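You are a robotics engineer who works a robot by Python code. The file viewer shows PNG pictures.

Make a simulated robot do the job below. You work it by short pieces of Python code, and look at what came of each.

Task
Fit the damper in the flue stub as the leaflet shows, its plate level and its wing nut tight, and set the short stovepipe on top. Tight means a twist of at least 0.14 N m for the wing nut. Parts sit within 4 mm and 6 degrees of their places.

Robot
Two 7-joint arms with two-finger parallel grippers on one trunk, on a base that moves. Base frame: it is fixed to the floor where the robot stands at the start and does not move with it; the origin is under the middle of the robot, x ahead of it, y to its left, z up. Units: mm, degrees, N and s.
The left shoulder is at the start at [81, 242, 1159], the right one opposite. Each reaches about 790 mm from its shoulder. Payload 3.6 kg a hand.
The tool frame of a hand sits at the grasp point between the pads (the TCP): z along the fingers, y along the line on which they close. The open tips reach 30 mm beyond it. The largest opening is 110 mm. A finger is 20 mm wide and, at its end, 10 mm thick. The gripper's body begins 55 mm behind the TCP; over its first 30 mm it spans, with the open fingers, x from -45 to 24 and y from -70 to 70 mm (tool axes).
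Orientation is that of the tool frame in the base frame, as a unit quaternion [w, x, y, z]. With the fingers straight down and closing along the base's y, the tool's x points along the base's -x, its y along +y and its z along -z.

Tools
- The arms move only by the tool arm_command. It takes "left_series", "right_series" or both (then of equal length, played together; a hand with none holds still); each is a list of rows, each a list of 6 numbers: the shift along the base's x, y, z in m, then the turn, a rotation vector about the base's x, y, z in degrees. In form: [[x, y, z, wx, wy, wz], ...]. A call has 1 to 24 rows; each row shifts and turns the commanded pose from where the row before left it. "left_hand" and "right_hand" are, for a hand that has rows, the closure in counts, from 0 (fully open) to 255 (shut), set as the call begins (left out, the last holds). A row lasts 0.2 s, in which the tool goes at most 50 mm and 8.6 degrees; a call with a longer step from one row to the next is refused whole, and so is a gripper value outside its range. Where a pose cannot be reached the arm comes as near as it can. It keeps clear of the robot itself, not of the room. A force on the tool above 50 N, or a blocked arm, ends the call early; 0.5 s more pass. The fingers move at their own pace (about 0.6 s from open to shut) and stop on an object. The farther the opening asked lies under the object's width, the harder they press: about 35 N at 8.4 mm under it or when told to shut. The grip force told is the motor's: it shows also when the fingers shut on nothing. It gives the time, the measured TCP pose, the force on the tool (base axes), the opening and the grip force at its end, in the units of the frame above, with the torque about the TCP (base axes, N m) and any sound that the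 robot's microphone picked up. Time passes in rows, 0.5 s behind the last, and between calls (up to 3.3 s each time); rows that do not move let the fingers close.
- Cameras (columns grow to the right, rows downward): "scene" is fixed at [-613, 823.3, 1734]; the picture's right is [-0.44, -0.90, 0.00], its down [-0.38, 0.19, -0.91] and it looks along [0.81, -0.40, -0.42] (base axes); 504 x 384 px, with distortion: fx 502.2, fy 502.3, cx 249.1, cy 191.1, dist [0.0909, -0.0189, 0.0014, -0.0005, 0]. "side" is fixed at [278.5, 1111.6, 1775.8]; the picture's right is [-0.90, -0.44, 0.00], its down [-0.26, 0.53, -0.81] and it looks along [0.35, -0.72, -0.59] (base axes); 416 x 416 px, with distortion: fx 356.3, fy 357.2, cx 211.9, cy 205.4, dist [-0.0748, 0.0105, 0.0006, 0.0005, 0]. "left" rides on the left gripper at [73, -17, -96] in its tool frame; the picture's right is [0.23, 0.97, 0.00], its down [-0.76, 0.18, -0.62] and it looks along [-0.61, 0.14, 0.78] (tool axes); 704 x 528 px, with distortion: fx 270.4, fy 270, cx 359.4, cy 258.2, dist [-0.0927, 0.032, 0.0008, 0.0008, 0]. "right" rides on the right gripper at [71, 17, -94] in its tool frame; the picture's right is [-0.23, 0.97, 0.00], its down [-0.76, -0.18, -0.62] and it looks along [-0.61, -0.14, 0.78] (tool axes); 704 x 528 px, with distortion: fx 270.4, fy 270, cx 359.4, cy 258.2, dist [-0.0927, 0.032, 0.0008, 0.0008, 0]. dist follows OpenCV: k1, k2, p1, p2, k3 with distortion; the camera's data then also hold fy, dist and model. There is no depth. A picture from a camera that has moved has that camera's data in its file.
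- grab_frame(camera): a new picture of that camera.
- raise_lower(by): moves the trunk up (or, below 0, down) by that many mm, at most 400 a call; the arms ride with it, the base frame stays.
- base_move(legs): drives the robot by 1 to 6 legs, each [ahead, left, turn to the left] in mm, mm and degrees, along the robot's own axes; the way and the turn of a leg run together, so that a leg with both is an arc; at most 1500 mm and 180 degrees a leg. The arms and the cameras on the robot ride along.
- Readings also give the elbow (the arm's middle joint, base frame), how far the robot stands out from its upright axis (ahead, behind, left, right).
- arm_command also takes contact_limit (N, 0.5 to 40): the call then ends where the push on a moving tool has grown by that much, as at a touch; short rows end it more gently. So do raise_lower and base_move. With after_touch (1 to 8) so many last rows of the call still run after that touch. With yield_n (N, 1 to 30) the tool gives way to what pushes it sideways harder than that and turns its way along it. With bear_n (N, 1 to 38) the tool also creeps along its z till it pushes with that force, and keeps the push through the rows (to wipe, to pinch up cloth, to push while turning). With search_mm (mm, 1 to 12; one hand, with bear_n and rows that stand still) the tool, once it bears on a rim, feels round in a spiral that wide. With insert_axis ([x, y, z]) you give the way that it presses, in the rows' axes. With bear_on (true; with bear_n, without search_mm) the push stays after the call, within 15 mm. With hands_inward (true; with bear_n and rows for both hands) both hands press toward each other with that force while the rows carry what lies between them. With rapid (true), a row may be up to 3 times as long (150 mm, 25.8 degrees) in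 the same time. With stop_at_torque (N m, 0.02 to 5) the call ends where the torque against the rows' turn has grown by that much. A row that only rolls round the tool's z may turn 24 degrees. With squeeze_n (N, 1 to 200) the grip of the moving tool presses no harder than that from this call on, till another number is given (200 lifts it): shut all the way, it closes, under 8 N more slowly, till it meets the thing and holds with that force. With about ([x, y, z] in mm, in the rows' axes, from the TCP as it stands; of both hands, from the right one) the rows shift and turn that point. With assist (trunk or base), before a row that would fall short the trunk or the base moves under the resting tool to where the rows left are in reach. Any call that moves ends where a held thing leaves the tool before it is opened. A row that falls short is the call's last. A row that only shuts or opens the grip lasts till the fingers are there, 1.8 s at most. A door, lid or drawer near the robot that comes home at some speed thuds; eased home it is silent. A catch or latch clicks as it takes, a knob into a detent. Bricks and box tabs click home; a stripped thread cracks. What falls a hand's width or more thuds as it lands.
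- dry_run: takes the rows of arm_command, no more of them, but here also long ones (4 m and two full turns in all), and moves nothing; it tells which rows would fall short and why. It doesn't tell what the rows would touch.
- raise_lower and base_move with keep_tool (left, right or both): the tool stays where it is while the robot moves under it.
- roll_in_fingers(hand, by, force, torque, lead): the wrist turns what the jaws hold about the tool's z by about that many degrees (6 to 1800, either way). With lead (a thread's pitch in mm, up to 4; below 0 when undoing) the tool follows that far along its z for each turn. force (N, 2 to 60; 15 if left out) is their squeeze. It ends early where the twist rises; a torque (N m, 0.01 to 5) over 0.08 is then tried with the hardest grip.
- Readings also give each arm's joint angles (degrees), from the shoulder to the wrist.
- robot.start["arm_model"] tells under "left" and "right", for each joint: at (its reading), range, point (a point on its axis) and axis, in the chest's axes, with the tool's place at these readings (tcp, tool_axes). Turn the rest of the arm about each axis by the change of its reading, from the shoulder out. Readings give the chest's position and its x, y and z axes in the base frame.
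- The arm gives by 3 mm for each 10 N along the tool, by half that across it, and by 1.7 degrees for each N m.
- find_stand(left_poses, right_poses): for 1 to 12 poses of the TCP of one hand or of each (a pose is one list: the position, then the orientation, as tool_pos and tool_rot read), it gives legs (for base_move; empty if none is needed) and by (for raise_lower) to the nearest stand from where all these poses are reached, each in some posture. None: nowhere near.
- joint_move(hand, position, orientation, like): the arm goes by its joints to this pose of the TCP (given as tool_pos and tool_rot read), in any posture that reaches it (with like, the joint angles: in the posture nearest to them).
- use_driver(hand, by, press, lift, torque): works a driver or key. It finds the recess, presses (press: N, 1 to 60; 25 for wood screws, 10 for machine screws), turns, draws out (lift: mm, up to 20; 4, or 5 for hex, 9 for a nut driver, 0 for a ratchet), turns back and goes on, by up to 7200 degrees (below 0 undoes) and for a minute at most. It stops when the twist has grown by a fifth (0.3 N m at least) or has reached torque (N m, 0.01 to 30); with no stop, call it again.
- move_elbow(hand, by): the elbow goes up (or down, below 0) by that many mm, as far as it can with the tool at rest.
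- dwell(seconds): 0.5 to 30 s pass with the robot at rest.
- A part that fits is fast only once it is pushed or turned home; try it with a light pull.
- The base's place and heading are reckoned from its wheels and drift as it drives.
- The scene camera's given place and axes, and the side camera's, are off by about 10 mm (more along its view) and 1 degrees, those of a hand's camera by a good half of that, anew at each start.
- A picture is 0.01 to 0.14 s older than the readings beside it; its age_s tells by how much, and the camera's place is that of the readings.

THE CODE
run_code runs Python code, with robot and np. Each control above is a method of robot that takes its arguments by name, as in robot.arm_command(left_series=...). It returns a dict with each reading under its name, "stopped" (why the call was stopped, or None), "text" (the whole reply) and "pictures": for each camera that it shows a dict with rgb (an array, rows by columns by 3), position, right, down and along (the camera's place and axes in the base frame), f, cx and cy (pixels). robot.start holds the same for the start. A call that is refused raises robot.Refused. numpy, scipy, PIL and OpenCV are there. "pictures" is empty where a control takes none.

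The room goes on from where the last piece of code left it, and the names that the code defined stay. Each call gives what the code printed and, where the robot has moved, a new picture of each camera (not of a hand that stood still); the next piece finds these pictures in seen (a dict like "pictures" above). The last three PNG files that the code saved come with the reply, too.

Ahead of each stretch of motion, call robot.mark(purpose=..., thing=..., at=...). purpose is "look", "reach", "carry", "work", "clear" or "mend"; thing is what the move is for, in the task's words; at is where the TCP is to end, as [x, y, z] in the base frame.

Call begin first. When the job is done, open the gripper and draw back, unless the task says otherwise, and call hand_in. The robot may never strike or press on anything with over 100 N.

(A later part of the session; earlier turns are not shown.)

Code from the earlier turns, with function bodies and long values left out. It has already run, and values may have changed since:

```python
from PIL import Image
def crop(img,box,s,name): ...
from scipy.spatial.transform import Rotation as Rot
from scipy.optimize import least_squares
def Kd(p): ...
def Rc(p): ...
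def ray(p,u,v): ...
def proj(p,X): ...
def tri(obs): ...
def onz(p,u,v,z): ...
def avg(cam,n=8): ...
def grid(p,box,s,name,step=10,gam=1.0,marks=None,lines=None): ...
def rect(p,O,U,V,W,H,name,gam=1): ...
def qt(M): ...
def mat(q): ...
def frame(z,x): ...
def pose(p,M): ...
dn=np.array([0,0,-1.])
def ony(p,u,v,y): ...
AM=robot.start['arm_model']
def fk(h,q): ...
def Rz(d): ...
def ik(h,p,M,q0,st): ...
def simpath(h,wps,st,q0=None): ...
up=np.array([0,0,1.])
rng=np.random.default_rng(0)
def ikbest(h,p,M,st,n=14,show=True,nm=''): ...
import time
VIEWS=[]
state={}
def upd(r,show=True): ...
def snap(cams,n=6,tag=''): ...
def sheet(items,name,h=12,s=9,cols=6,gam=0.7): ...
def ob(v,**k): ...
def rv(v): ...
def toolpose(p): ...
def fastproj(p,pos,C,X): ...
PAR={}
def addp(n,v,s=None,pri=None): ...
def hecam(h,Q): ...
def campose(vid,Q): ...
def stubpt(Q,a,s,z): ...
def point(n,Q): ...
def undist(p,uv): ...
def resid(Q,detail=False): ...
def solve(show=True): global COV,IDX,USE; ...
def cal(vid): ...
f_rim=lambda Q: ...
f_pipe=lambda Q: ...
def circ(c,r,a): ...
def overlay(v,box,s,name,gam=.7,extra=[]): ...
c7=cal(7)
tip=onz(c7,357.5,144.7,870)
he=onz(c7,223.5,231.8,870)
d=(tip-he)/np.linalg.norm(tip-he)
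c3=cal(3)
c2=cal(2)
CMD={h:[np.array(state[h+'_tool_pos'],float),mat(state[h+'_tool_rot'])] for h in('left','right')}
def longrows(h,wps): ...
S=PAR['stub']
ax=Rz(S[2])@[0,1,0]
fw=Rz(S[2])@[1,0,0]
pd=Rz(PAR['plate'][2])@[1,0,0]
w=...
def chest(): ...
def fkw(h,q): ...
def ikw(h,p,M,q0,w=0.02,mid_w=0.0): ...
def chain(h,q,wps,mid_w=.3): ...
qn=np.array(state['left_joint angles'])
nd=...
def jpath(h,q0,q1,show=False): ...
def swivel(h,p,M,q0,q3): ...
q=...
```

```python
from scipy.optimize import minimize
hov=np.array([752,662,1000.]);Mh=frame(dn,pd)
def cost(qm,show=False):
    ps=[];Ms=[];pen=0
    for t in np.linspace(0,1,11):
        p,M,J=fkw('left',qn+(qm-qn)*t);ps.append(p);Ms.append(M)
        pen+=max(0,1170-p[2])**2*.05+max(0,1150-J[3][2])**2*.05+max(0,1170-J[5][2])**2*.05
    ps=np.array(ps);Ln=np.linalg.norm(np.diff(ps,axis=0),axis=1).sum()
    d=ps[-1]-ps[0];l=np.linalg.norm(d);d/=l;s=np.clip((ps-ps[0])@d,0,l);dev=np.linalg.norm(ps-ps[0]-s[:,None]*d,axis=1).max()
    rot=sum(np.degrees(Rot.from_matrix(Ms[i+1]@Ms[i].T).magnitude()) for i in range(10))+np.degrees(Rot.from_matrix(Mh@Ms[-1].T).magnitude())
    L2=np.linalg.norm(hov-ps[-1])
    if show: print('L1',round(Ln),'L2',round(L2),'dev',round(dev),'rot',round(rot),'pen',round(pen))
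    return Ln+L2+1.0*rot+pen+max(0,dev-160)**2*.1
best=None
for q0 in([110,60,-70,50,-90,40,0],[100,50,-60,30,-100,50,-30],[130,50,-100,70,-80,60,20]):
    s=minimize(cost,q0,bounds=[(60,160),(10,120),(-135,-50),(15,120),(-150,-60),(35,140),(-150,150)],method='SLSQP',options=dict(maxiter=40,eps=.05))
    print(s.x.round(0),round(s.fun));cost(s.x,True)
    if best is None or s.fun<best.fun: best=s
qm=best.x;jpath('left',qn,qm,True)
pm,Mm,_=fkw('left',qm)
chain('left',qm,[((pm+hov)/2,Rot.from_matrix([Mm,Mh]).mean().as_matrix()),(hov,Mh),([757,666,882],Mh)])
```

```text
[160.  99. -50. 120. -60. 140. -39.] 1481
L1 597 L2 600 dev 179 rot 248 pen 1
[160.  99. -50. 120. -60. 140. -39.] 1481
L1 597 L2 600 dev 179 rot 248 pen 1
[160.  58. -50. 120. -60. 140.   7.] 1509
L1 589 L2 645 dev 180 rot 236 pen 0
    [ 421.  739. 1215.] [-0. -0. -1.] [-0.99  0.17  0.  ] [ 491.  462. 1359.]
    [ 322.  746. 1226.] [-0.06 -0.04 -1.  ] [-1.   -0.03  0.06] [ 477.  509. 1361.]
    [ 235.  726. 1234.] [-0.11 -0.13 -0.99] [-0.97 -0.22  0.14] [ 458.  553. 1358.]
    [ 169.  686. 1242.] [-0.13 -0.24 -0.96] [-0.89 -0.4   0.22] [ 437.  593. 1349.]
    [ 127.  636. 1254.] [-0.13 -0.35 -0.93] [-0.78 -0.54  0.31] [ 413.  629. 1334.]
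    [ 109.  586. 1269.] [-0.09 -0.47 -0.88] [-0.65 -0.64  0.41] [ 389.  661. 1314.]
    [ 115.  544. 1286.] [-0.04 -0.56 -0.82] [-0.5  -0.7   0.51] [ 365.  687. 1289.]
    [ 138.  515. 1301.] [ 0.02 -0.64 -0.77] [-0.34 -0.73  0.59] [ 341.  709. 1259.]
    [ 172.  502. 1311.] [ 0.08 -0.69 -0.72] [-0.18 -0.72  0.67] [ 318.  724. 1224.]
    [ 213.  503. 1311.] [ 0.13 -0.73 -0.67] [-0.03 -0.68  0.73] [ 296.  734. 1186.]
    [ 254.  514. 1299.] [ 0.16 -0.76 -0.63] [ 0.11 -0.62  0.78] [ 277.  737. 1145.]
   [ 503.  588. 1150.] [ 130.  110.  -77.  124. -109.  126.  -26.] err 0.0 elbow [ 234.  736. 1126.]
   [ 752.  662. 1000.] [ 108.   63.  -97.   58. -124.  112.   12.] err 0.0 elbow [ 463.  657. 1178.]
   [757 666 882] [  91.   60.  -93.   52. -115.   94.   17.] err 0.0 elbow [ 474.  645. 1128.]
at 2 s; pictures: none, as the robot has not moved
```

```python
_A={h:np.array(AM[h]['axis'])/np.linalg.norm(AM[h]['axis'],axis=1)[:,None] for h in AM}
_K={h:[np.array([[0,-a[2],a[1]],[a[2],0,-a[0]],[-a[1],a[0],0]]) for a in _A[h]] for h in AM}
def fkv(h,Qs):
    Qs=np.atleast_2d(Qs);m=AM[h];n=len(Qs);c,A=chest();Rr=np.tile(A,(n,1,1));t=np.tile(c,(n,1));J=[]
    for i in range(7):
        p=np.array(m['point'][i]);J.append(Rr@p+t);th=np.radians(Qs[:,i]-m['at'][i])[:,None,None];K=_K[h][i]
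        Ri=np.eye(3)+np.sin(th)*K+(1-np.cos(th))*(K@K)
        t=t+np.einsum('nij,nj->ni',Rr,p-Ri@p);Rr=Rr@Ri
    return Rr@np.array(m['tcp'])+t, Rr@np.array(m['tool_axes']).T, np.stack(J,1)
T=np.linspace(0,1,15)[:,None]
def ang(Ms): return np.degrees(np.arccos(np.clip((np.einsum('nij,nij->n',Ms[1:],Ms[:-1])-1)/2,-1,1))).sum()
def seg(q0,q1):
    ps,Ms,J=fkv('left',q0+(q1-q0)*T)
    Ln=np.linalg.norm(np.diff(ps,axis=0),axis=1).sum();d=ps[-1]-ps[0];l=np.linalg.norm(d)+1e-6;d/=l;s=np.clip((ps-ps[0])@d,0,l);dev=np.linalg.norm(ps-ps[0]-s[:,None]*d,axis=1).max()
    pen=0
    for X,rad in((ps,90),(ps-80*Ms[:,:,2],130),(J[:,5],100),(J[:,3],110),((J[:,3]+J[:,5])/2,100)):
        dp=np.hypot(np.maximum(0,np.hypot(X[:,0]-480,X[:,1]-641)-77),np.maximum(0,X[:,2]-1045))
        dl=np.sqrt(np.maximum(0,X[:,1]-465)**2+np.maximum(0,X[:,2]-1115)**2+np.maximum(0,700-X[:,0])**2)
        pen+=(np.maximum(0,rad-dp)**2).sum()*.05+(np.maximum(0,rad-dl)**2).sum()*.05+(np.maximum(0,rad+860-X[:,2])**2).sum()*.05
    pen+=(np.maximum(0,300-ps[:,0])**2).sum()*.05
    sink=min(ps[0,2],ps[-1,2])-ps[:,2].min()
    return Ln,ang(Ms),dev,pen+max(0,sink-35)**2*.1,ps[-1],Ms[-1]
def cost2(x,show=False):
    a=seg(qn,x[:7]);b=seg(x[:7],x[7:]);L3=np.linalg.norm(hov-b[4]);r3=ang(np.array([b[5],Mh]))
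    if show: print('  L',round(a[0]),round(b[0]),round(L3),'rot',round(a[1]),round(b[1]),round(r3),'dev',round(a[2]),round(b[2]),'pen',round(a[3]+b[3]))
    return a[0]+b[0]+L3+a[1]+b[1]+r3+a[3]+b[3]+max(0,a[2]-170)**2*.1+max(0,b[2]-170)**2*.1
rg=np.array(AM['left']['range']);bd=[(a+10,b-10) for a,b in rg]+[(60,160),(10,120),(-135,-55),(15,120),(-150,-70),(45,140),(-60,100)]
res=[];t0=time.time()
for k in range(10):
    x0=np.array([110,30,rng.uniform(-60,100),rng.uniform(15,100),rng.uniform(-100,60),rng.uniform(-20,120),rng.uniform(-60,60),108,63,-97,58,-124,112,12])
    s=minimize(cost2,x0,bounds=bd,method='L-BFGS-B',options=dict(maxiter=120,eps=.02));res.append(s)
    if time.time()-t0>50:break
res.sort(key=lambda s:s.fun)
for s in res[:5]: print(round(s.fun),s.x.round(0));cost2(s.x,True)
x=res[0].x;jpath('left',qn,x[:7],True);jpath('left',x[:7],x[7:],True)
```

```text
1107 [ 95.  41.  69.  12. -95. 154.  -9.  88.  69. -55.  15. -70. 140. -40.]
  L 279 286 193 rot 139 109 98 dev 76 90 pen 4
1107 [ 95.  41.  69.  12. -95. 154.  -9.  88.  69. -55.  15. -70. 140. -40.]
  L 279 286 193 rot 139 109 98 dev 76 90 pen 4
1107 [ 95.  41.  69.  12. -95. 154.  -9.  88.  69. -55.  15. -70. 140. -40.]
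  L 279 286 193 rot 139 109 98 dev 76 91 pen 4
1107 [ 95.  41.  69.  12. -95. 154.  -9.  88.  69. -55.  15. -70. 140. -40.]
  L 279 286 193 rot 139 109 98 dev 76 90 pen 4
1107 [ 95.  41.  69.  12. -95. 154.  -9.  88.  69. -55.  15. -70. 140. -40.]
  L 279 286 193 rot 139 109 98 dev 76 90 pen 4
    [ 421.  739. 1215.] [-0. -0. -1.] [-0.99  0.17  0.  ] [ 491.  462. 1359.]
    [ 415.  752. 1225.] [-0.25 -0.01 -0.97] [-0.94  0.24  0.24] [ 504.  477. 1338.]
    [ 414.  766. 1239.] [-0.48 -0.01 -0.88] [-0.84  0.28  0.46] [ 515.  492. 1316.]
    [ 418.  779. 1257.] [-0.69  0.01 -0.73] [-0.69  0.31  0.65] [ 523.  507. 1294.]
    [ 430.  790. 1275.] [-0.84  0.03 -0.53] [-0.5   0.32  0.81] [ 528.  522. 1272.]
    [ 448.  800. 1292.] [-0.95  0.06 -0.31] [-0.28  0.3   0.91] [ 531.  537. 1250.]
    [ 474.  808. 1305.] [-0.99  0.08 -0.08] [-0.06  0.26  0.96] [ 531.  552. 1228.]
    [ 504.  812. 1312.] [-0.98  0.09  0.15] [0.17 0.2  0.97] [ 528.  567. 1207.]
    [ 538.  812. 1311.] [-0.92  0.1   0.37] [0.38 0.12 0.92] [ 523.  582. 1187.]
    [ 572.  810. 1302.] [-0.82  0.1   0.56] [0.57 0.03 0.82] [ 515.  597. 1169.]
    [ 605.  803. 1285.] [-0.69  0.09  0.72] [ 0.72 -0.07  0.69] [ 505.  611. 1152.]
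    [ 605.  803. 1285.] [-0.69  0.09  0.72] [ 0.72 -0.07  0.69] [ 505.  611. 1152.]
    [ 608.  794. 1309.] [-0.6  -0.06  0.8 ] [ 0.8  -0.07  0.59] [ 498.  620. 1156.]
    [ 615.  781. 1326.] [-0.49 -0.21  0.85] [ 0.87 -0.06  0.49] [ 491.  629. 1159.]
    [ 626.  766. 1335.] [-0.37 -0.35  0.86] [ 0.92 -0.03  0.38] [ 485.  636. 1161.]
    [ 640.  751. 1336.] [-0.24 -0.49  0.84] [0.96 0.02 0.28] [ 478.  642. 1163.]
    [ 656.  738. 1328.] [-0.1  -0.61  0.78] [0.98 0.08 0.18] [ 472.  649. 1163.]
    [ 672.  728. 1311.] [ 0.04 -0.71  0.7 ] [0.99 0.14 0.1 ] [ 466.  654. 1162.]
    [ 686.  722. 1285.] [ 0.16 -0.79  0.59] [0.98 0.21 0.02] [ 460.  660. 1160.]
    [ 697.  721. 1252.] [ 0.28 -0.85  0.45] [ 0.96  0.28 -0.05] [ 452.  667. 1156.]
    [ 702.  726. 1213.] [ 0.37 -0.88  0.29] [ 0.93  0.35 -0.11] [ 444.  673. 1152.]
    [ 700.  736. 1170.] [ 0.44 -0.89  0.13] [ 0.89  0.42 -0.16] [ 435.  680. 1148.]
at 2 s; pictures: none, as the robot has not moved
```

```python
def cost3(x,show=False):
    c=cost2(x,show)
    for a,b in((qn,x[:7]),(x[:7],x[7:])):
        ps,Ms,J=fkv('left',a+(b-a)*T);c+=(np.maximum(0,Ms[:,2,2]-0.1)**2).sum()*3000
    b=seg(x[:7],x[7:]);c+=2*np.linalg.norm(b[4]-np.array([750,675,1060]))+2*ang(np.array([b[5],Mh]))
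    return c
res=[];t0=time.time()
for k in range(12):
    x0=np.array([110,30,rng.uniform(-60,100),rng.uniform(15,100),rng.uniform(-100,60),rng.uniform(-20,120),rng.uniform(-60,60),112,63,-97,58,-124,118,12])
    s=minimize(cost3,x0,bounds=bd,method='L-BFGS-B',options=dict(maxiter=120,eps=.02));res.append(s)
    if time.time()-t0>50:break
res.sort(key=lambda s:s.fun)
for s in res: print(round(s.fun),s.x.round(0));cost2(s.x,True)
x=res[0].x;jpath('left',qn,x[:7],True);jpath('left',x[:7],x[7:],True)
```

```text
1310 [  69.   77.    6.   62.  -75.  154.  -32.  100.   67.  -71.   58. -133.
  121.    2.]
  L 468 437 61 rot 166 112 13 dev 173 72 pen 23
1327 [  82.   66.   13.   66.  -63.  154.  -27.   93.   65.  -58.   58. -143.
  127.   -0.]
  L 374 569 61 rot 135 141 12 dev 132 135 pen 9
1332 [  88.   52.   26.   69.  -75.  154.   18.   93.   64.  -56.   57. -150.
  132.   -5.]
  L 335 619 61 rot 151 131 9 dev 114 172 pen 5
1348 [  90.   49.   19.   68.  -71.  154.   20.   91.   67.  -56.   61. -141.
  124.   -3.]
  L 363 597 61 rot 151 127 15 dev 122 165 pen 3
1354 [  84.   65.    8.   66.  -61.  154.   -0.  101.   71.  -73.   60. -121.
  112.    5.]
  L 385 576 61 rot 149 122 20 dev 136 144 pen 2
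1356 [  91.   45.   21.   68.  -71.  154.    7.   89.   69.  -55.   57. -126.
  118.   -1.]
  L 343 608 61 rot 137 129 24 dev 113 171 pen 4
1357 [  91.   53.   15.   64.  -61.  154.  -13.   88.   69.  -55.   71. -149.
  122.    6.]
  L 339 625 61 rot 125 157 14 dev 114 173 pen 6
1363 [  90.   50.   29.   76. -100.  154.    8.   90.   66.  -55.   64. -150.
  128.   -3.]
  L 420 566 61 rot 164 115 11 dev 145 145 pen 4
1380 [  87.   59.    7.   71.  -51.  154.   37.   93.   64.  -57.   43. -130.
  128.  -13.]
  L 353 606 61 rot 160 114 28 dev 121 157 pen 1
1394 [  85.   62.    4.   76.  -37.  154.  -31.   94.   68.  -64.   44. -110.
  118.  -17.]
  L 331 632 61 rot 107 141 39 dev 112 166 pen 4
    [ 421.  739. 1215.] [-0. -0. -1.] [-0.99  0.17  0.  ] [ 491.  462. 1359.]
    [ 373.  753. 1222.] [-0.25 -0.02 -0.97] [-0.96  0.1   0.24] [ 509.  494. 1326.]
    [ 332.  758. 1242.] [-0.48 -0.07 -0.88] [-0.88  0.02  0.48] [ 519.  525. 1291.]
    [ 302.  753. 1273.] [-0.67 -0.15 -0.73] [-0.73 -0.06  0.68] [ 520.  555. 1257.]
    [ 289.  740. 1311.] [-0.8  -0.26 -0.55] [-0.53 -0.14  0.84] [ 514.  584. 1225.]
    [ 294.  722. 1349.] [-0.85 -0.39 -0.35] [-0.29 -0.21  0.94] [ 501.  612. 1196.]
    [ 317.  702. 1381.] [-0.83 -0.53 -0.16] [-0.02 -0.25  0.97] [ 482.  638. 1173.]
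    [ 354.  683. 1401.] [-0.74 -0.67 -0.  ] [ 0.25 -0.28  0.93] [ 458.  661. 1156.]
    [ 401.  669. 1406.] [-0.59 -0.8   0.1 ] [ 0.5  -0.27  0.82] [ 432.  682. 1146.]
    [ 450.  662. 1393.] [-0.4  -0.91  0.13] [ 0.72 -0.22  0.66] [ 403.  700. 1144.]
    [ 494.  665. 1366.] [-0.21 -0.97  0.09] [ 0.88 -0.14  0.46] [ 375.  713. 1149.]
    [ 494.  665. 1366.] [-0.21 -0.97  0.09] [ 0.88 -0.14  0.46] [ 375.  713. 1149.]
    [ 540.  649. 1343.] [-0.1  -0.99  0.02] [ 0.95 -0.09  0.31] [ 383.  710. 1149.]
    [ 581.  634. 1315.] [-0.02 -1.   -0.08] [ 0.98 -0.03  0.17] [ 391.  706. 1149.]
    [ 619.  623. 1282.] [ 0.06 -0.98 -0.2 ] [1.   0.05 0.05] [ 399.  702. 1150.]
    [ 651.  615. 1247.] [ 0.11 -0.94 -0.33] [ 0.99  0.14 -0.06] [ 406.  698. 1151.]
    [ 679.  612. 1210.] [ 0.15 -0.87 -0.47] [ 0.96  0.24 -0.13] [ 414.  694. 1153.]
    [ 701.  614. 1173.] [ 0.18 -0.78 -0.61] [ 0.92  0.34 -0.17] [ 421.  690. 1155.]
    [ 719.  621. 1138.] [ 0.18 -0.65 -0.73] [ 0.88  0.45 -0.18] [ 427.  685. 1158.]
    [ 732.  634. 1106.] [ 0.18 -0.51 -0.84] [ 0.83  0.54 -0.15] [ 434.  681. 1161.]
    [ 743.  652. 1080.] [ 0.17 -0.34 -0.93] [ 0.78  0.62 -0.09] [ 439.  677. 1165.]
    [ 750.  675. 1060.] [ 0.15 -0.16 -0.98] [0.74 0.68 0.  ] [ 445.  673. 1169.]
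at 2 s; pictures: none, as the robot has not moved
```

```python
bd2=list(bd);bd2[5]=(-40,60)
res2=[];t0=time.time()
for k in range(8):
    x0=np.array([90,45,rng.uniform(-60,60),rng.uniform(15,80),rng.uniform(-100,20),rng.uniform(-20,50),rng.uniform(-30,30),112,63,-97,58,-124,118,12])
    s=minimize(cost3,x0,bounds=bd2,method='L-BFGS-B',options=dict(maxiter=150,eps=.02));res2.append(s)
    if time.time()-t0>50:break
res2.sort(key=lambda s:s.fun)
for s in res2: print(round(s.fun),s.x.round(0));cost2(s.x,True)
x=res2[0].x;jpath('left',qn,x[:7],True);jpath('left',x[:7],x[7:],True)
```

```text
2246 [100. -10.  11. 134.  54.  60.  25.  86.  85. -55.  83. -70. 140.  14.]
  L 295 589 298 rot 98 175 74 dev 50 189 pen 3
2411 [  56.   92.  101.   12.  -13.  -40.   16.  102.   44.  -68.   15. -150.
   95.   -0.]
  L 517 827 122 rot 233 254 21 dev 43 176 pen 73
2411 [  56.   92.  101.   12.  -13.  -40.   16.  102.   44.  -68.   15. -150.
   95.   -0.]
  L 517 827 122 rot 233 254 21 dev 43 176 pen 73
2411 [  56.   92.  101.   12.  -13.  -40.   16.  102.   44.  -68.   15. -150.
   94.   -0.]
  L 517 827 122 rot 234 254 21 dev 43 176 pen 73
2443 [  82.   79.  137.   12. -126.   -7.  -11.  101.   47.  -55.   15. -150.
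   93.   -5.]
  L 593 752 132 rot 273 191 22 dev 89 188 pen 58
2790 [  74.    0.  -33.  128.  -56.   60.   41.  120.   86.  -86.  115. -121.
  123.   39.]
  L 760 696 214 rot 138 154 12 dev 184 176 pen 236
5080 [ -24.  124.   -2.   91. -104.   60.   -0.   89.   73.  -60.   74. -135.
  110.    1.]
  L 1236 344 61 rot 322 61 24 dev 299 122 pen 698
5099 [ -12.  112.   10.   99.  -97.   60.   12.  104.   76.  -80.   74. -122.
  100.   10.]
  L 1154 252 61 rot 289 40 23 dev 296 99 pen 947
    [ 421.  739. 1215.] [-0. -0. -1.] [-0.99  0.17  0.  ] [ 491.  462. 1359.]
    [ 404.  743. 1230.] [-0.05  0.15 -0.99] [-0.99  0.14  0.07] [ 502.  449. 1346.]
    [ 388.  743. 1248.] [-0.11  0.29 -0.95] [-0.99  0.1   0.14] [ 513.  435. 1333.]
    [ 375.  741. 1269.] [-0.16  0.44 -0.89] [-0.98  0.05  0.2 ] [ 523.  421. 1318.]
    [ 364.  734. 1293.] [-0.21  0.57 -0.79] [-0.97 -0.    0.25] [ 531.  407. 1302.]
    [ 355.  723. 1318.] [-0.25  0.69 -0.68] [-0.96 -0.06  0.29] [ 538.  393. 1285.]
    [ 348.  708. 1344.] [-0.28  0.79 -0.54] [-0.94 -0.13  0.31] [ 543.  379. 1267.]
    [ 343.  689. 1370.] [-0.31  0.87 -0.38] [-0.93 -0.19  0.32] [ 547.  366. 1248.]
    [ 339.  665. 1394.] [-0.32  0.92 -0.22] [-0.92 -0.25  0.3 ] [ 549.  352. 1229.]
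    [ 336.  637. 1415.] [-0.33  0.94 -0.05] [-0.91 -0.3   0.27] [ 550.  339. 1209.]
    [ 332.  607. 1432.] [-0.33  0.94  0.11] [-0.91 -0.35  0.22] [ 548.  326. 1189.]
    [ 332.  607. 1432.] [-0.33  0.94  0.11] [-0.91 -0.35  0.22] [ 548.  326. 1189.]
    [ 316.  581. 1446.] [-0.52  0.85  0.1 ] [-0.8  -0.52  0.3 ] [ 561.  373. 1181.]
    [ 308.  545. 1454.] [-0.7  0.7  0.1] [-0.64 -0.69  0.34] [ 566.  421. 1173.]
    [ 313.  503. 1457.] [-0.86  0.49  0.11] [-0.43 -0.83  0.34] [ 563.  469. 1166.]
    [ 334.  460. 1450.] [-0.97  0.23  0.11] [-0.19 -0.94  0.29] [ 553.  516. 1160.]
    [ 371.  424. 1432.] [-0.99 -0.05  0.1 ] [ 0.07 -0.98  0.18] [ 535.  561. 1155.]
    [ 421.  404. 1403.] [-0.94 -0.33  0.07] [ 0.33 -0.94  0.03] [ 510.  603. 1151.]
    [ 475.  406. 1362.] [-0.82 -0.57  0.01] [ 0.56 -0.81 -0.16] [ 479.  641. 1150.]
    [ 523.  432. 1312.] [-0.67 -0.74 -0.08] [ 0.71 -0.6  -0.37] [ 443.  674. 1152.]
    [ 556.  483. 1258.] [-0.49 -0.85 -0.19] [ 0.75 -0.31 -0.58] [ 402.  701. 1156.]
    [ 566.  551. 1204.] [-0.33 -0.9  -0.3 ] [ 0.66  0.01 -0.75] [ 357.  721. 1163.]
at 2 s; pictures: none, as the robot has not moved
```

```python
hovL=np.array([755,668,1040.])
qf,e=swivel('left',hovL,Mh,[100,67,-75,58,-133,121,2],-75)
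def c4(q):
    a=seg(qn,q);b=seg(q,qf);c=a[0]+b[0]+a[1]+b[1]+a[3]+b[3]+max(0,a[2]-150)**2*.2+max(0,b[2]-150)**2*.2
    for u,v in((qn,q),(q,qf)):
        ps,Ms,J=fkv('left',u+(v-u)*T);c+=(np.maximum(0,Ms[:,2,2]-0.15)**2).sum()*3000
    return c
s=minimize(c4,res[0].x[:7],bounds=bd[:5]+[(100,150),bd[6]],method='L-BFGS-B',options=dict(eps=.02));qm=s.x
print(qm.round(0),qf.round(0),[np.round(seg(a,b)[:4]) for a,b in((qn,qm),(qm,qf))])
jpath('left',qn,qm,True);jpath('left',qm,qf,True)
pm,Mm,_=fkw('left',qm)
U,_,Vt=np.linalg.svd(Mm);Mm=U@Vt
robot.mark(purpose='reach',thing='damper plate',at=[757,666,882])
try:
    r=upd(robot.joint_move(hand='left',position=[float(v) for v in pm],orientation=qt(Mm),like=[float(v) for v in qm]))
    if np.abs(np.array(state['left_joint angles'])-qm).max()<25 and not r['stopped']:
        r=upd(robot.joint_move(hand='left',position=[float(v) for v in hovL],orientation=qt(Mh),like=[float(v) for v in qf]))
except robot.Refused as e: print('refused',e)
```

```text
[ 75.  73.  12.  63. -65. 150. -21.] [ 101.   60.  -75.   53. -146.  129.   -1.] [array([417., 154., 152.,  17.]), array([550., 137., 115.,   5.])]
    [ 421.  739. 1215.] [-0. -0. -1.] [-0.99  0.17  0.  ] [ 491.  462. 1359.]
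    [ 378.  754. 1221.] [-0.23 -0.02 -0.97] [-0.97  0.1   0.22] [ 507.  492. 1329.]
    [ 339.  761. 1237.] [-0.44 -0.06 -0.9 ] [-0.9   0.02  0.44] [ 517.  521. 1297.]
    [ 309.  760. 1264.] [-0.62 -0.12 -0.77] [-0.77 -0.06  0.63] [ 520.  550. 1265.]
    [ 292.  752. 1298.] [-0.76 -0.21 -0.61] [-0.59 -0.14  0.79] [ 515.  578. 1235.]
    [ 289.  739. 1333.] [-0.85 -0.32 -0.42] [-0.37 -0.21  0.9 ] [ 505.  604. 1208.]
    [ 301.  722. 1367.] [-0.86 -0.45 -0.24] [-0.13 -0.26  0.96] [ 489.  629. 1185.]
    [ 327.  705. 1392.] [-0.81 -0.58 -0.07] [ 0.13 -0.29  0.95] [ 469.  652. 1167.]
    [ 364.  691. 1407.] [-0.7  -0.71  0.07] [ 0.39 -0.3   0.87] [ 445.  673. 1154.]
    [ 407.  681. 1409.] [-0.54 -0.82  0.15] [ 0.61 -0.27  0.74] [ 419.  691. 1148.]
    [ 450.  678. 1397.] [-0.36 -0.92  0.17] [ 0.8  -0.2   0.57] [ 392.  706. 1148.]
    [ 450.  678. 1397.] [-0.36 -0.92  0.17] [ 0.8  -0.2   0.57] [ 392.  706. 1148.]
    [ 510.  651. 1380.] [-0.23 -0.96  0.13] [ 0.9  -0.16  0.4 ] [ 402.  701. 1149.]
    [ 565.  627. 1353.] [-0.12 -0.99  0.04] [ 0.97 -0.1   0.22] [ 411.  695. 1150.]
    [ 615.  606. 1317.] [-0.02 -1.   -0.09] [ 1.   -0.02  0.06] [ 421.  689. 1151.]
    [ 657.  591. 1274.] [ 0.06 -0.97 -0.25] [ 0.99  0.08 -0.08] [ 430.  684. 1152.]
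    [ 691.  583. 1227.] [ 0.1  -0.9  -0.42] [ 0.96  0.19 -0.18] [ 438.  678. 1154.]
    [ 717.  583. 1179.] [ 0.12 -0.79 -0.6 ] [ 0.92  0.32 -0.24] [ 446.  672. 1157.]
    [ 735.  592. 1134.] [ 0.11 -0.65 -0.76] [ 0.86  0.44 -0.25] [ 454.  666. 1159.]
    [ 747.  610. 1093.] [ 0.09 -0.46 -0.88] [ 0.81  0.55 -0.21] [ 461.  659. 1162.]
    [ 753.  636. 1061.] [ 0.05 -0.24 -0.97] [ 0.76  0.64 -0.12] [ 467.  654. 1166.]
    [ 755.  668. 1040.] [-0.  0. -1.] [ 0.72  0.69 -0.  ] [ 473.  648. 1170.]
refused it found no way there; nothing moved
at 2 s; pictures: scene, side
```

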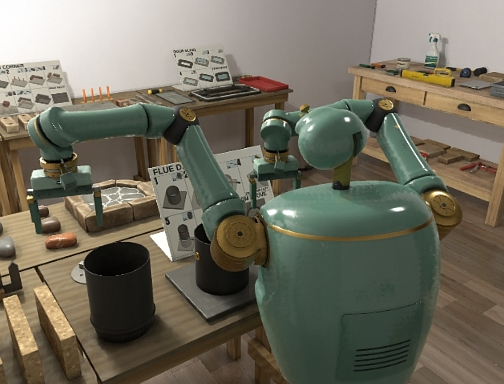

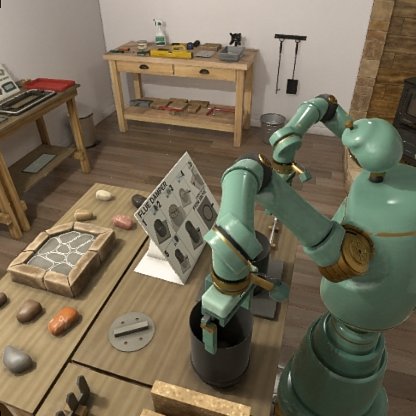

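```python
hovL=np.array([745,675,1100.])
qf,e=swivel('left',hovL,Mh,[115,60,-90,58,-133,128,2],-90);print(qf.round(0),e)
try:
    r=upd(robot.joint_move(hand='left',position=[float(v) for v in hovL],orientation=qt(Mh),like=[float(v) for v in qf]))
except robot.Refused as e: print('refused',e)
```

```text
[ 116.   60.  -90.   51. -143.  135.   -7.] 3.297034151041893e-13
time_s: 5.2
left_tool_pos: [588.9, 717.5, 1347.6]
left_tool_rot: [0.935, 0.332, -0.122, 0.014]
left_ft_force: [0.3, -0.8, 0.2]
left_moment: [-0.02, -0.02, 0.02]
left_grip_width: 110.0
left_gripper_force: 0.0
left_joint angles: [73.1, 43.9, 42.7, 54.1, -76.8, 124.3, 15.7]
left_elbow: [485.1, 618.8, 1083.4]
right_tool_pos: [479.7, 206.8, 1133.0]
right_tool_rot: [-0.001, 0.085, 0.996, -0.001]
right_ft_force: [-0.2, -0.9, -0.2]
right_moment: [0.0, 0.04, 0.01]
right_grip_width: 110.1
right_gripper_force: 0.2
right_joint angles: [134.1, 2.0, -91.7, 98.6, -88.0, 102.4, -117.4]
right_elbow: [430.6, -79.6, 1333.9]
the left upper arm leant on something, up to 15 N
trunk travel left (down, up): [-274.0, 489.0]
robot x, y, heading: [132.9, 200.0, -9.8]
stands out: [477.0, 314.0, 767.0, 300.0]
chest position: [193.0, 189.5, 1160.1]
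chest axes: [[0.9707, -0.1675, -0.1722], [0.17, 0.9854, -0.0001], [0.1697, -0.0291, 0.9851]]
stops so far: 1
stopped (left hand): the arm was blocked (upper arm on something outside); the commanded pose is now the measured one
at 5 s; pictures: scene, left, side
```

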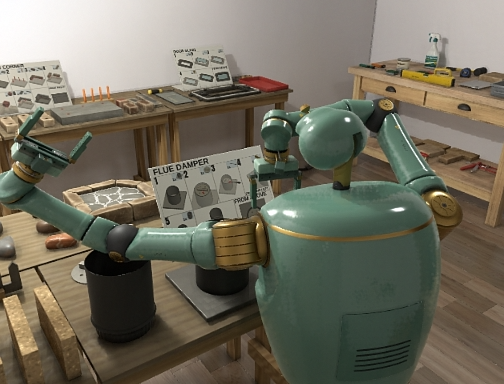

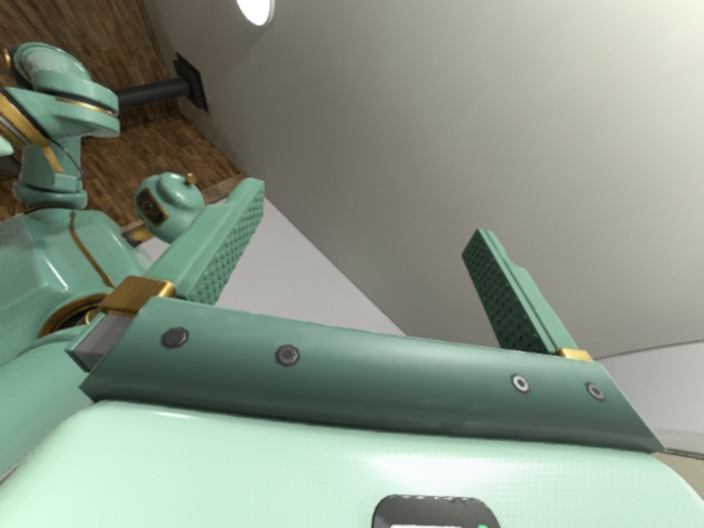

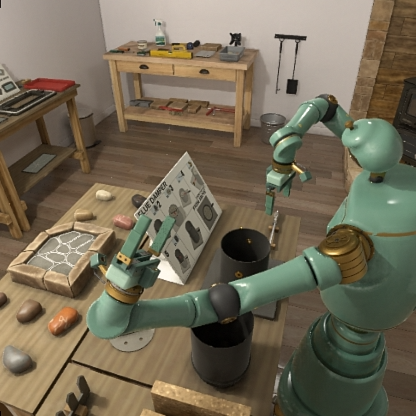

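```python
V=snap(['scene','side'],6,'bump')
def pair(a,b,box,s,name,gam=.7):
    o=[]
    for p in(a,b):
        grid(p,box,s,'_t.png',20,gam);o.append(np.array(Image.open('_t.png')))
    Image.fromarray(np.hstack(o)).save(name)
pair(VIEWS[0],V['scene'],(65,215,175,350),6,'a.png');pair(VIEWS[1],V['side'],(175,270,275,400),6,'b.png')
import os;os.remove('_t.png')
qb=np.array(state['left_joint angles']);print(fkw('left',qb)[0],fkw('left',qb)[2].round(0))
for nm,q in(('final',qf),):
    jpath('left',qb,q,True)
```

```text
view 8 scene bump
view 9 side bump
[ 589.17789832  717.16630761 1348.64513683] [[ 241.  357. 1157.]
 [ 253.  424. 1157.]
 [ 323.  478. 1127.]
 [ 487.  618. 1081.]
 [ 546.  691. 1106.]
 [ 631.  836. 1206.]
 [ 619.  801. 1247.]]
    [ 589.  717. 1349.] [-0.22 -0.62  0.75] [ 0.97 -0.06  0.24] [ 487.  618. 1081.]
    [ 630.  658. 1367.] [-0.12 -0.78  0.61] [ 0.99 -0.07  0.12] [ 492.  619. 1101.]
    [ 666.  603. 1367.] [-0.03 -0.91  0.42] [ 1.   -0.04  0.  ] [ 495.  620. 1119.]
    [ 697.  559. 1351.] [ 0.05 -0.98  0.2 ] [ 1.    0.03 -0.09] [ 496.  621. 1136.]
    [ 725.  528. 1322.] [ 0.12 -0.99 -0.05] [ 0.98  0.12 -0.15] [ 496.  622. 1152.]
    [ 747.  514. 1283.] [ 0.17 -0.94 -0.3 ] [ 0.95  0.23 -0.19] [ 494.  624. 1166.]
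    [ 763.  517. 1241.] [ 0.2  -0.82 -0.53] [ 0.92  0.35 -0.19] [ 491.  627. 1178.]
    [ 772.  538. 1197.] [ 0.2  -0.66 -0.73] [ 0.87  0.46 -0.17] [ 487.  630. 1188.]
    [ 772.  573. 1157.] [ 0.17 -0.45 -0.88] [ 0.82  0.55 -0.13] [ 482.  635. 1196.]
    [ 764.  620. 1124.] [ 0.1  -0.23 -0.97] [ 0.77  0.63 -0.07] [ 476.  640. 1203.]
    [ 745.  674. 1098.] [-0.  0. -1.] [0.72 0.69 0.  ] [ 468.  646. 1209.]
at 5 s; pictures: a.png, b.png
```

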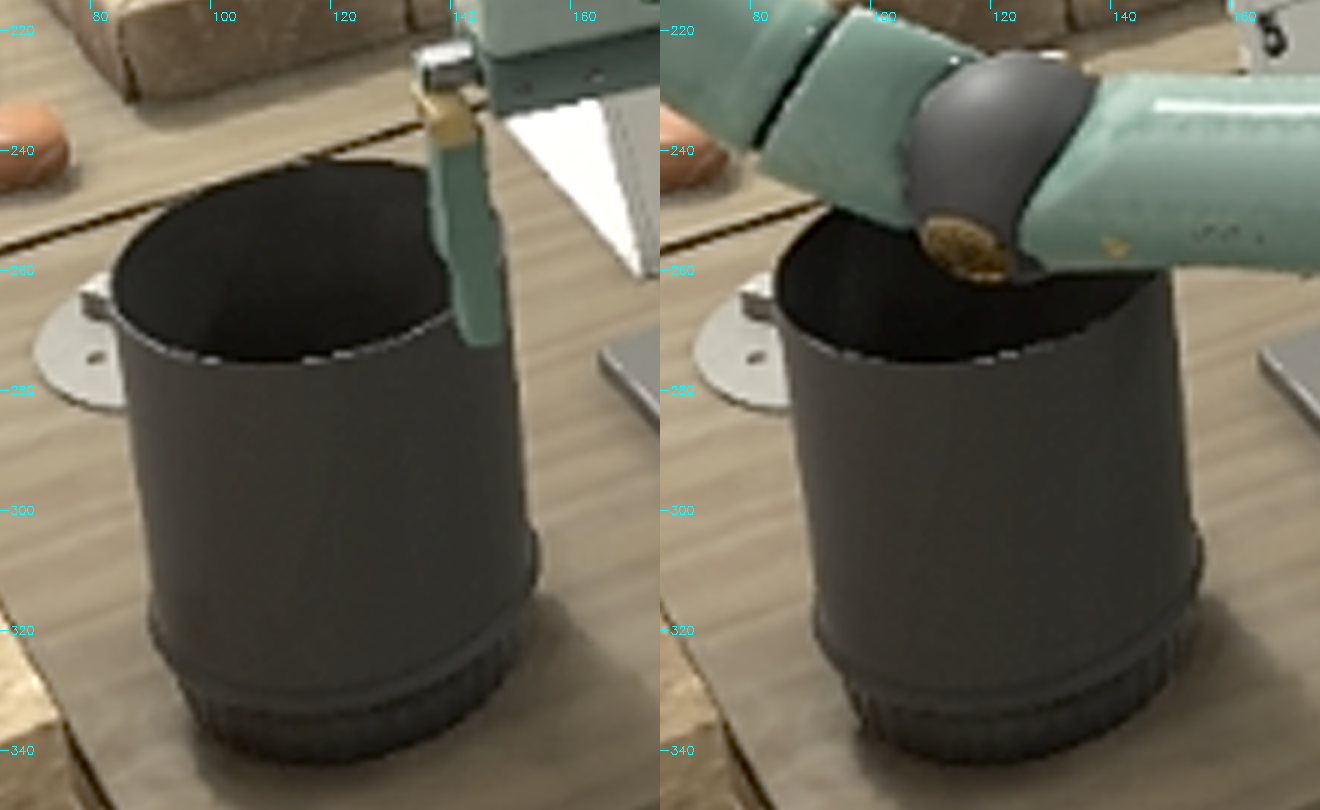

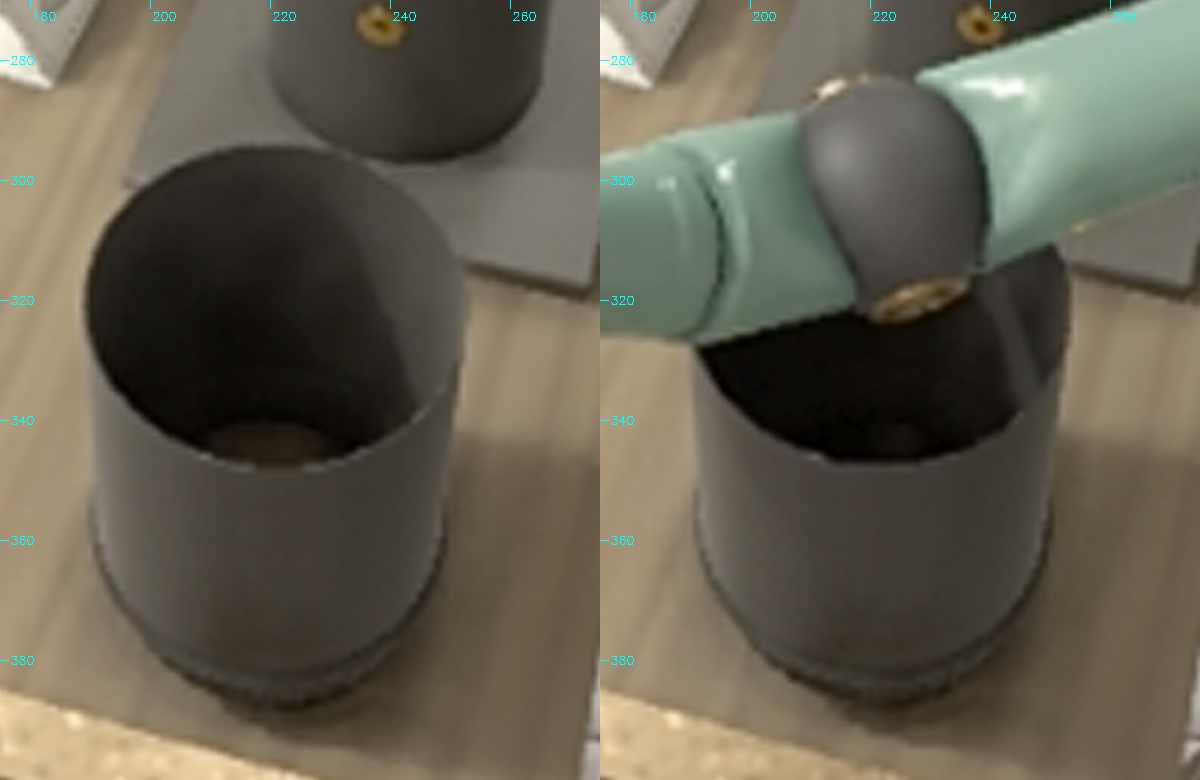

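```python
def clear_pipe(q,c=(480,641),top=1045):
    J=fkv('left',q)[2][0];pts=np.vstack([J[1]+(J[3]-J[1])*t for t in np.linspace(0,1,15)]+[J[3]+(J[5]-J[3])*t for t in np.linspace(0,1,15)])
    return round(float(np.hypot(np.hypot(pts[:,0]-c[0],pts[:,1]-c[1])-76,np.maximum(0,pts[:,2]-top)).min()))
print('clearance at the touch',clear_pipe(qb))
for q3 in(-70,-90,-105,-120):
    q,e=swivel('left',[757,666,880],Mh,[100,60,q3,52,-110,90,17],q3);print(q.round(0),round(e,1),clear_pipe(q),fkw('left',q)[2][3].round(0))
hovL=np.array([755,668,1030.])
qf,e=swivel('left',hovL,Mh,[115,60,-105,58,-125,115,8],-105);print(qf.round(0),e)
qm=qb+(qf-qb)*.45
for a,b in((qb,qm),(qm,qf)):
    print(jpath('left',a,b),[clear_pipe(a+(b-a)*t) for t in np.linspace(0,1,8)])
jpath('left',qb,qf,True)
pm,Mm,_=fkw('left',qm);U,_,Vt=np.linalg.svd(Mm);Mm=U@Vt
robot.mark(purpose='mend',thing='lift the arm off the stovepipe',at=[float(v) for v in pm])
try:
    r=upd(robot.joint_move(hand='left',position=[float(v) for v in pm],orientation=qt(Mm),like=[float(v) for v in qm]))
    print(qm.round(0))
except robot.Refused as e: print('refused',e)
```

```text
clearance at the touch 50
[  79.   59.  -70.   52. -131.  102.   13.] 0.0 47 [ 470.  643. 1100.]
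[  89.   60.  -90.   52. -117.   95.   17.] 0.0 62 [ 473.  644. 1123.]
[  97.   59. -105.   52. -106.   89.   18.] 0.0 73 [ 477.  643. 1139.]
[ 104.   58. -120.   52.  -95.   84.   19.] 0.0 84 [ 482.  638. 1156.]
[ 116.   61. -105.   54. -121.  115.    8.] 4.173598805102373e-13
(51, 302) [50, 61, 72, 81, 90, 98, 105, 112]
(69, 355) [112, 119, 125, 130, 134, 137, 140, 142]
    [ 589.  717. 1349.] [-0.22 -0.62  0.75] [ 0.97 -0.06  0.24] [ 487.  618. 1081.]
    [ 633.  654. 1370.] [-0.12 -0.78  0.62] [ 0.99 -0.08  0.1 ] [ 492.  619. 1101.]
    [ 672.  594. 1371.] [-0.03 -0.9   0.43] [ 1.   -0.05 -0.02] [ 495.  620. 1119.]
    [ 707.  544. 1352.] [ 0.05 -0.98  0.21] [ 0.99  0.02 -0.13] [ 496.  620. 1136.]
    [ 737.  508. 1318.] [ 0.12 -0.99 -0.04] [ 0.97  0.13 -0.2 ] [ 496.  622. 1150.]
    [ 762.  490. 1271.] [ 0.17 -0.94 -0.29] [ 0.94  0.25 -0.23] [ 495.  624. 1163.]
    [ 780.  492. 1218.] [ 0.2  -0.83 -0.52] [ 0.9   0.37 -0.23] [ 492.  627. 1173.]
    [ 789.  514. 1164.] [ 0.2  -0.66 -0.72] [ 0.85  0.48 -0.2 ] [ 487.  631. 1182.]
    [ 789.  553. 1112.] [ 0.17 -0.45 -0.87] [ 0.81  0.58 -0.14] [ 482.  636. 1189.]
    [ 778.  606. 1066.] [ 0.1  -0.23 -0.97] [ 0.76  0.65 -0.07] [ 475.  642. 1194.]
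    [ 755.  668. 1030.] [-0. -0. -1.] [0.72 0.69 0.  ] [ 467.  649. 1198.]
time_s: 8.2
left_tool_pos: [748.2, 496.8, 1295.6]
left_tool_rot: [0.645, 0.75, 0.143, -0.024]
left_ft_force: [0.1, -0.8, 0.0]
left_moment: [0.0, -0.05, -0.02]
left_grip_width: 110.0
left_gripper_force: 0.0
left_joint angles: [91.8, 51.5, -23.7, 54.2, -96.5, 119.8, 12.2]
left_elbow: [494.2, 620.8, 1156.8]
right_tool_pos: [479.6, 207.0, 1133.1]
right_tool_rot: [-0.001, 0.085, 0.996, -0.001]
right_ft_force: [0.7, -0.6, -0.4]
right_moment: [-0.02, -0.02, 0.0]
right_grip_width: 110.1
right_gripper_force: 0.1
right_joint angles: [133.9, 2.0, -91.8, 98.6, -88.0, 102.3, -117.3]
right_elbow: [430.2, -76.7, 1336.1]
trunk travel left (down, up): [-274.0, 489.0]
robot x, y, heading: [132.9, 200.0, -9.8]
stands out: [612.0, 314.0, 634.0, 300.0]
chest position: [191.0, 190.5, 1162.7]
chest axes: [[0.9709, -0.1677, -0.1709], [0.1701, 0.9854, -0.0003], [0.1685, -0.0288, 0.9853]]
stops so far: 1
[ 92.  51. -24.  54. -97. 120.  12.]
at 8 s; pictures: scene, left, side
```

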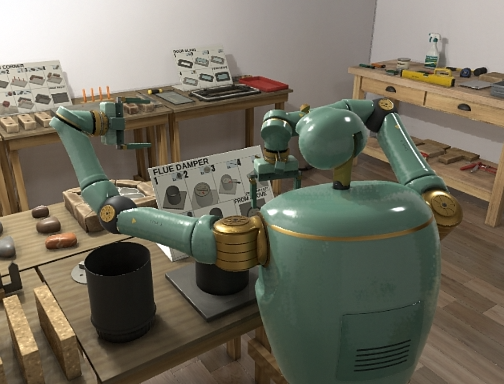

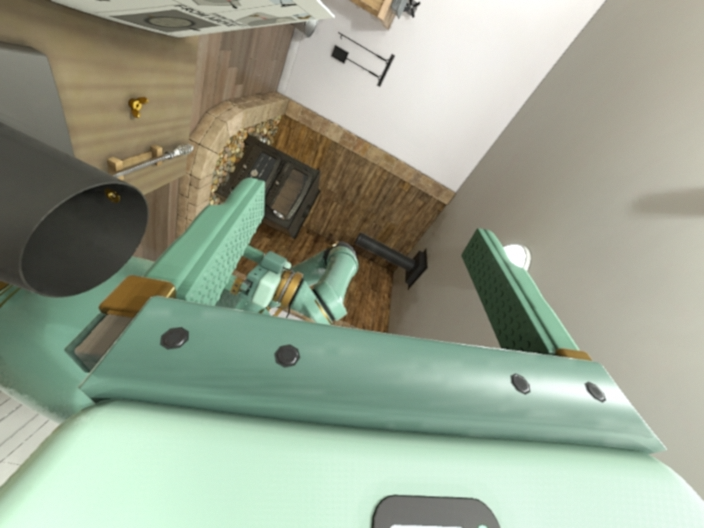

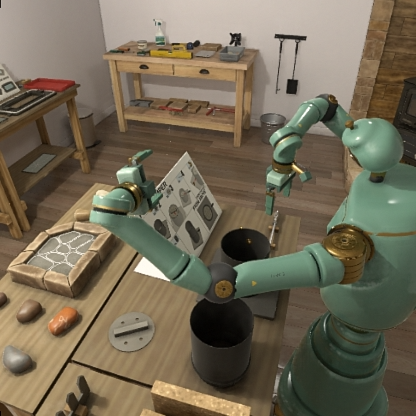

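```python
V=snap(['left'],6,'via')
HP=np.array([(x,y,z) for x in(-12,12) for y in(-72,72) for z in(30,0,-50)]+[(x,y,z) for x in(-45,24) for y in(-75,75) for z in(-55,-120)]+[(110,-17,-96),(95,-17,-70),(90,-40,-96)],float)
lfa,lfb,lfc=PAR['p_lfBL'],PAR['p_lfTL'],PAR['p_lfBR']
LEAF=np.array([lfa+(lfb-lfa)*a+(lfc-lfa)*b for a in np.linspace(0,1,20) for b in np.linspace(0,1,25)])
def clear_leaf(p,M): return round(float(np.linalg.norm((p+HP@M.T)[:,None]-LEAF[None],axis=2).min()))
qb=np.array(state['left_joint angles'])
hovL=np.array([752,680,1040.])
qf,e=swivel('left',hovL,Mh,[115,60,-112,54,-118,112,8],-112);print(qf.round(0),e,jpath('left',qb,qf))
cl=[clear_leaf(*fkw('left',qb+(qf-qb)*t)[:2]) for t in np.linspace(0,1,15)];print(cl,[clear_pipe(qb+(qf-qb)*t) for t in np.linspace(0,1,8)])
if min(cl)>35:
    robot.mark(purpose='reach',thing='damper plate',at=[757,666,882])
    r=upd(robot.joint_move(hand='left',position=[float(v) for v in hovL],orientation=qt(Mh),like=[float(v) for v in qf]))
    V=snap(['left','side'],8,'over plate')
```

```text
view 10 left via
[ 120.   60. -112.   51. -117.  113.    6.] 4.036034201427591e-12 (75, 361)
[154, 135, 119, 106, 98, 96, 92, 64, 42, 41, 54, 76, 104, 132, 151] [113, 122, 129, 135, 141, 145, 149, 152]
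time_s: 11.1
left_tool_pos: [751.9, 679.4, 1041.6]
left_tool_rot: [0.001, 0.928, 0.373, 0.001]
left_ft_force: [1.4, 0.0, 1.5]
left_moment: [0.0, 0.08, 0.04]
left_grip_width: 110.0
left_gripper_force: 0.1
left_joint angles: [116.3, 60.6, -106.4, 51.4, -120.5, 114.6, 5.6]
left_elbow: [460.4, 647.8, 1209.1]
right_tool_pos: [479.8, 206.7, 1134.8]
right_tool_rot: [0.0, 0.085, 0.996, -0.001]
right_ft_force: [1.0, 0.8, 0.6]
right_moment: [-0.02, 0.06, 0.02]
right_grip_width: 110.1
right_gripper_force: 0.0
right_joint angles: [133.0, 2.0, -92.2, 98.9, -88.4, 101.6, -116.9]
right_elbow: [425.9, -77.2, 1338.4]
trunk travel left (down, up): [-282.0, 481.0]
robot x, y, heading: [133.1, 200.0, -9.8]
stands out: [594.0, 314.0, 674.0, 300.0]
chest position: [190.8, 190.0, 1168.8]
chest axes: [[0.9719, -0.1679, -0.165], [0.1701, 0.9854, -0.0005], [0.1626, -0.0276, 0.9863]]
stops so far: 1
view 11 left over plate
view 12 side over plate
at 11 s; pictures: scene, left, side
```

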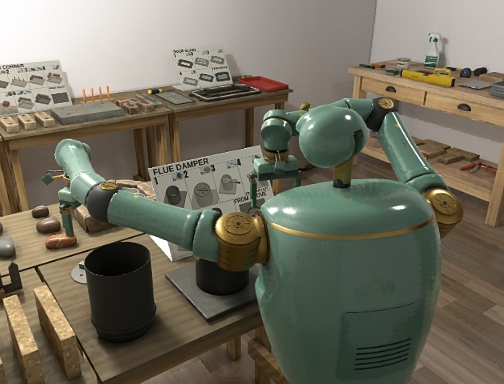

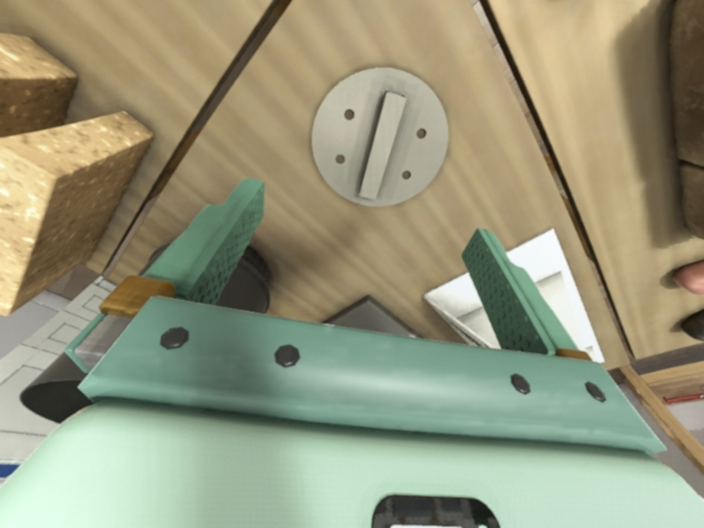

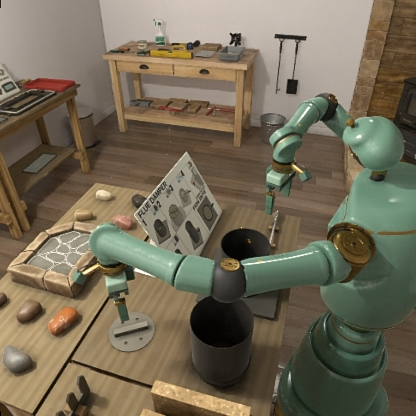

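```python
p=cal(11);print({n:proj(p,point(n,PAR))[0].round(1).tolist() for n in['h1','h2','h3','h4','bFL','stand','lfBL']})
p=cal(10);print({n:proj(p,point(n,PAR))[0].round(1).tolist() for n in['bFR','bRi','r1','r3','hend','tip','lfBR','tNR']})
grid(VIEWS[11],(300,55,460,220),7,'a.png',10,1.0)
grid(VIEWS[10],(0,20,240,300),4.5,'b.png',20,.7)
grid(VIEWS[11],(320,215,620,370),4,'c.png',20,1.0)
```

```text
{'h1': [404.5, 172.0], 'h2': [418.9, 130.9], 'h3': [347.8, 112.2], 'h4': [339.0, 156.3], 'bFL': [366.4, 298.0], 'stand': [548.5, 225.5], 'lfBL': [422.1, 292.9]}
{'bFR': [36.9, 49.5], 'bRi': [107.9, 194.6], 'r1': [117.5, 175.7], 'r3': [157.6, 161.0], 'hend': [192.7, 145.9], 'tip': [91.4, 180.5], 'lfBR': [176.6, 36.1], 'tNR': [183.7, 173.9]}
at 11 s; pictures: a.png, b.png, c.png
```

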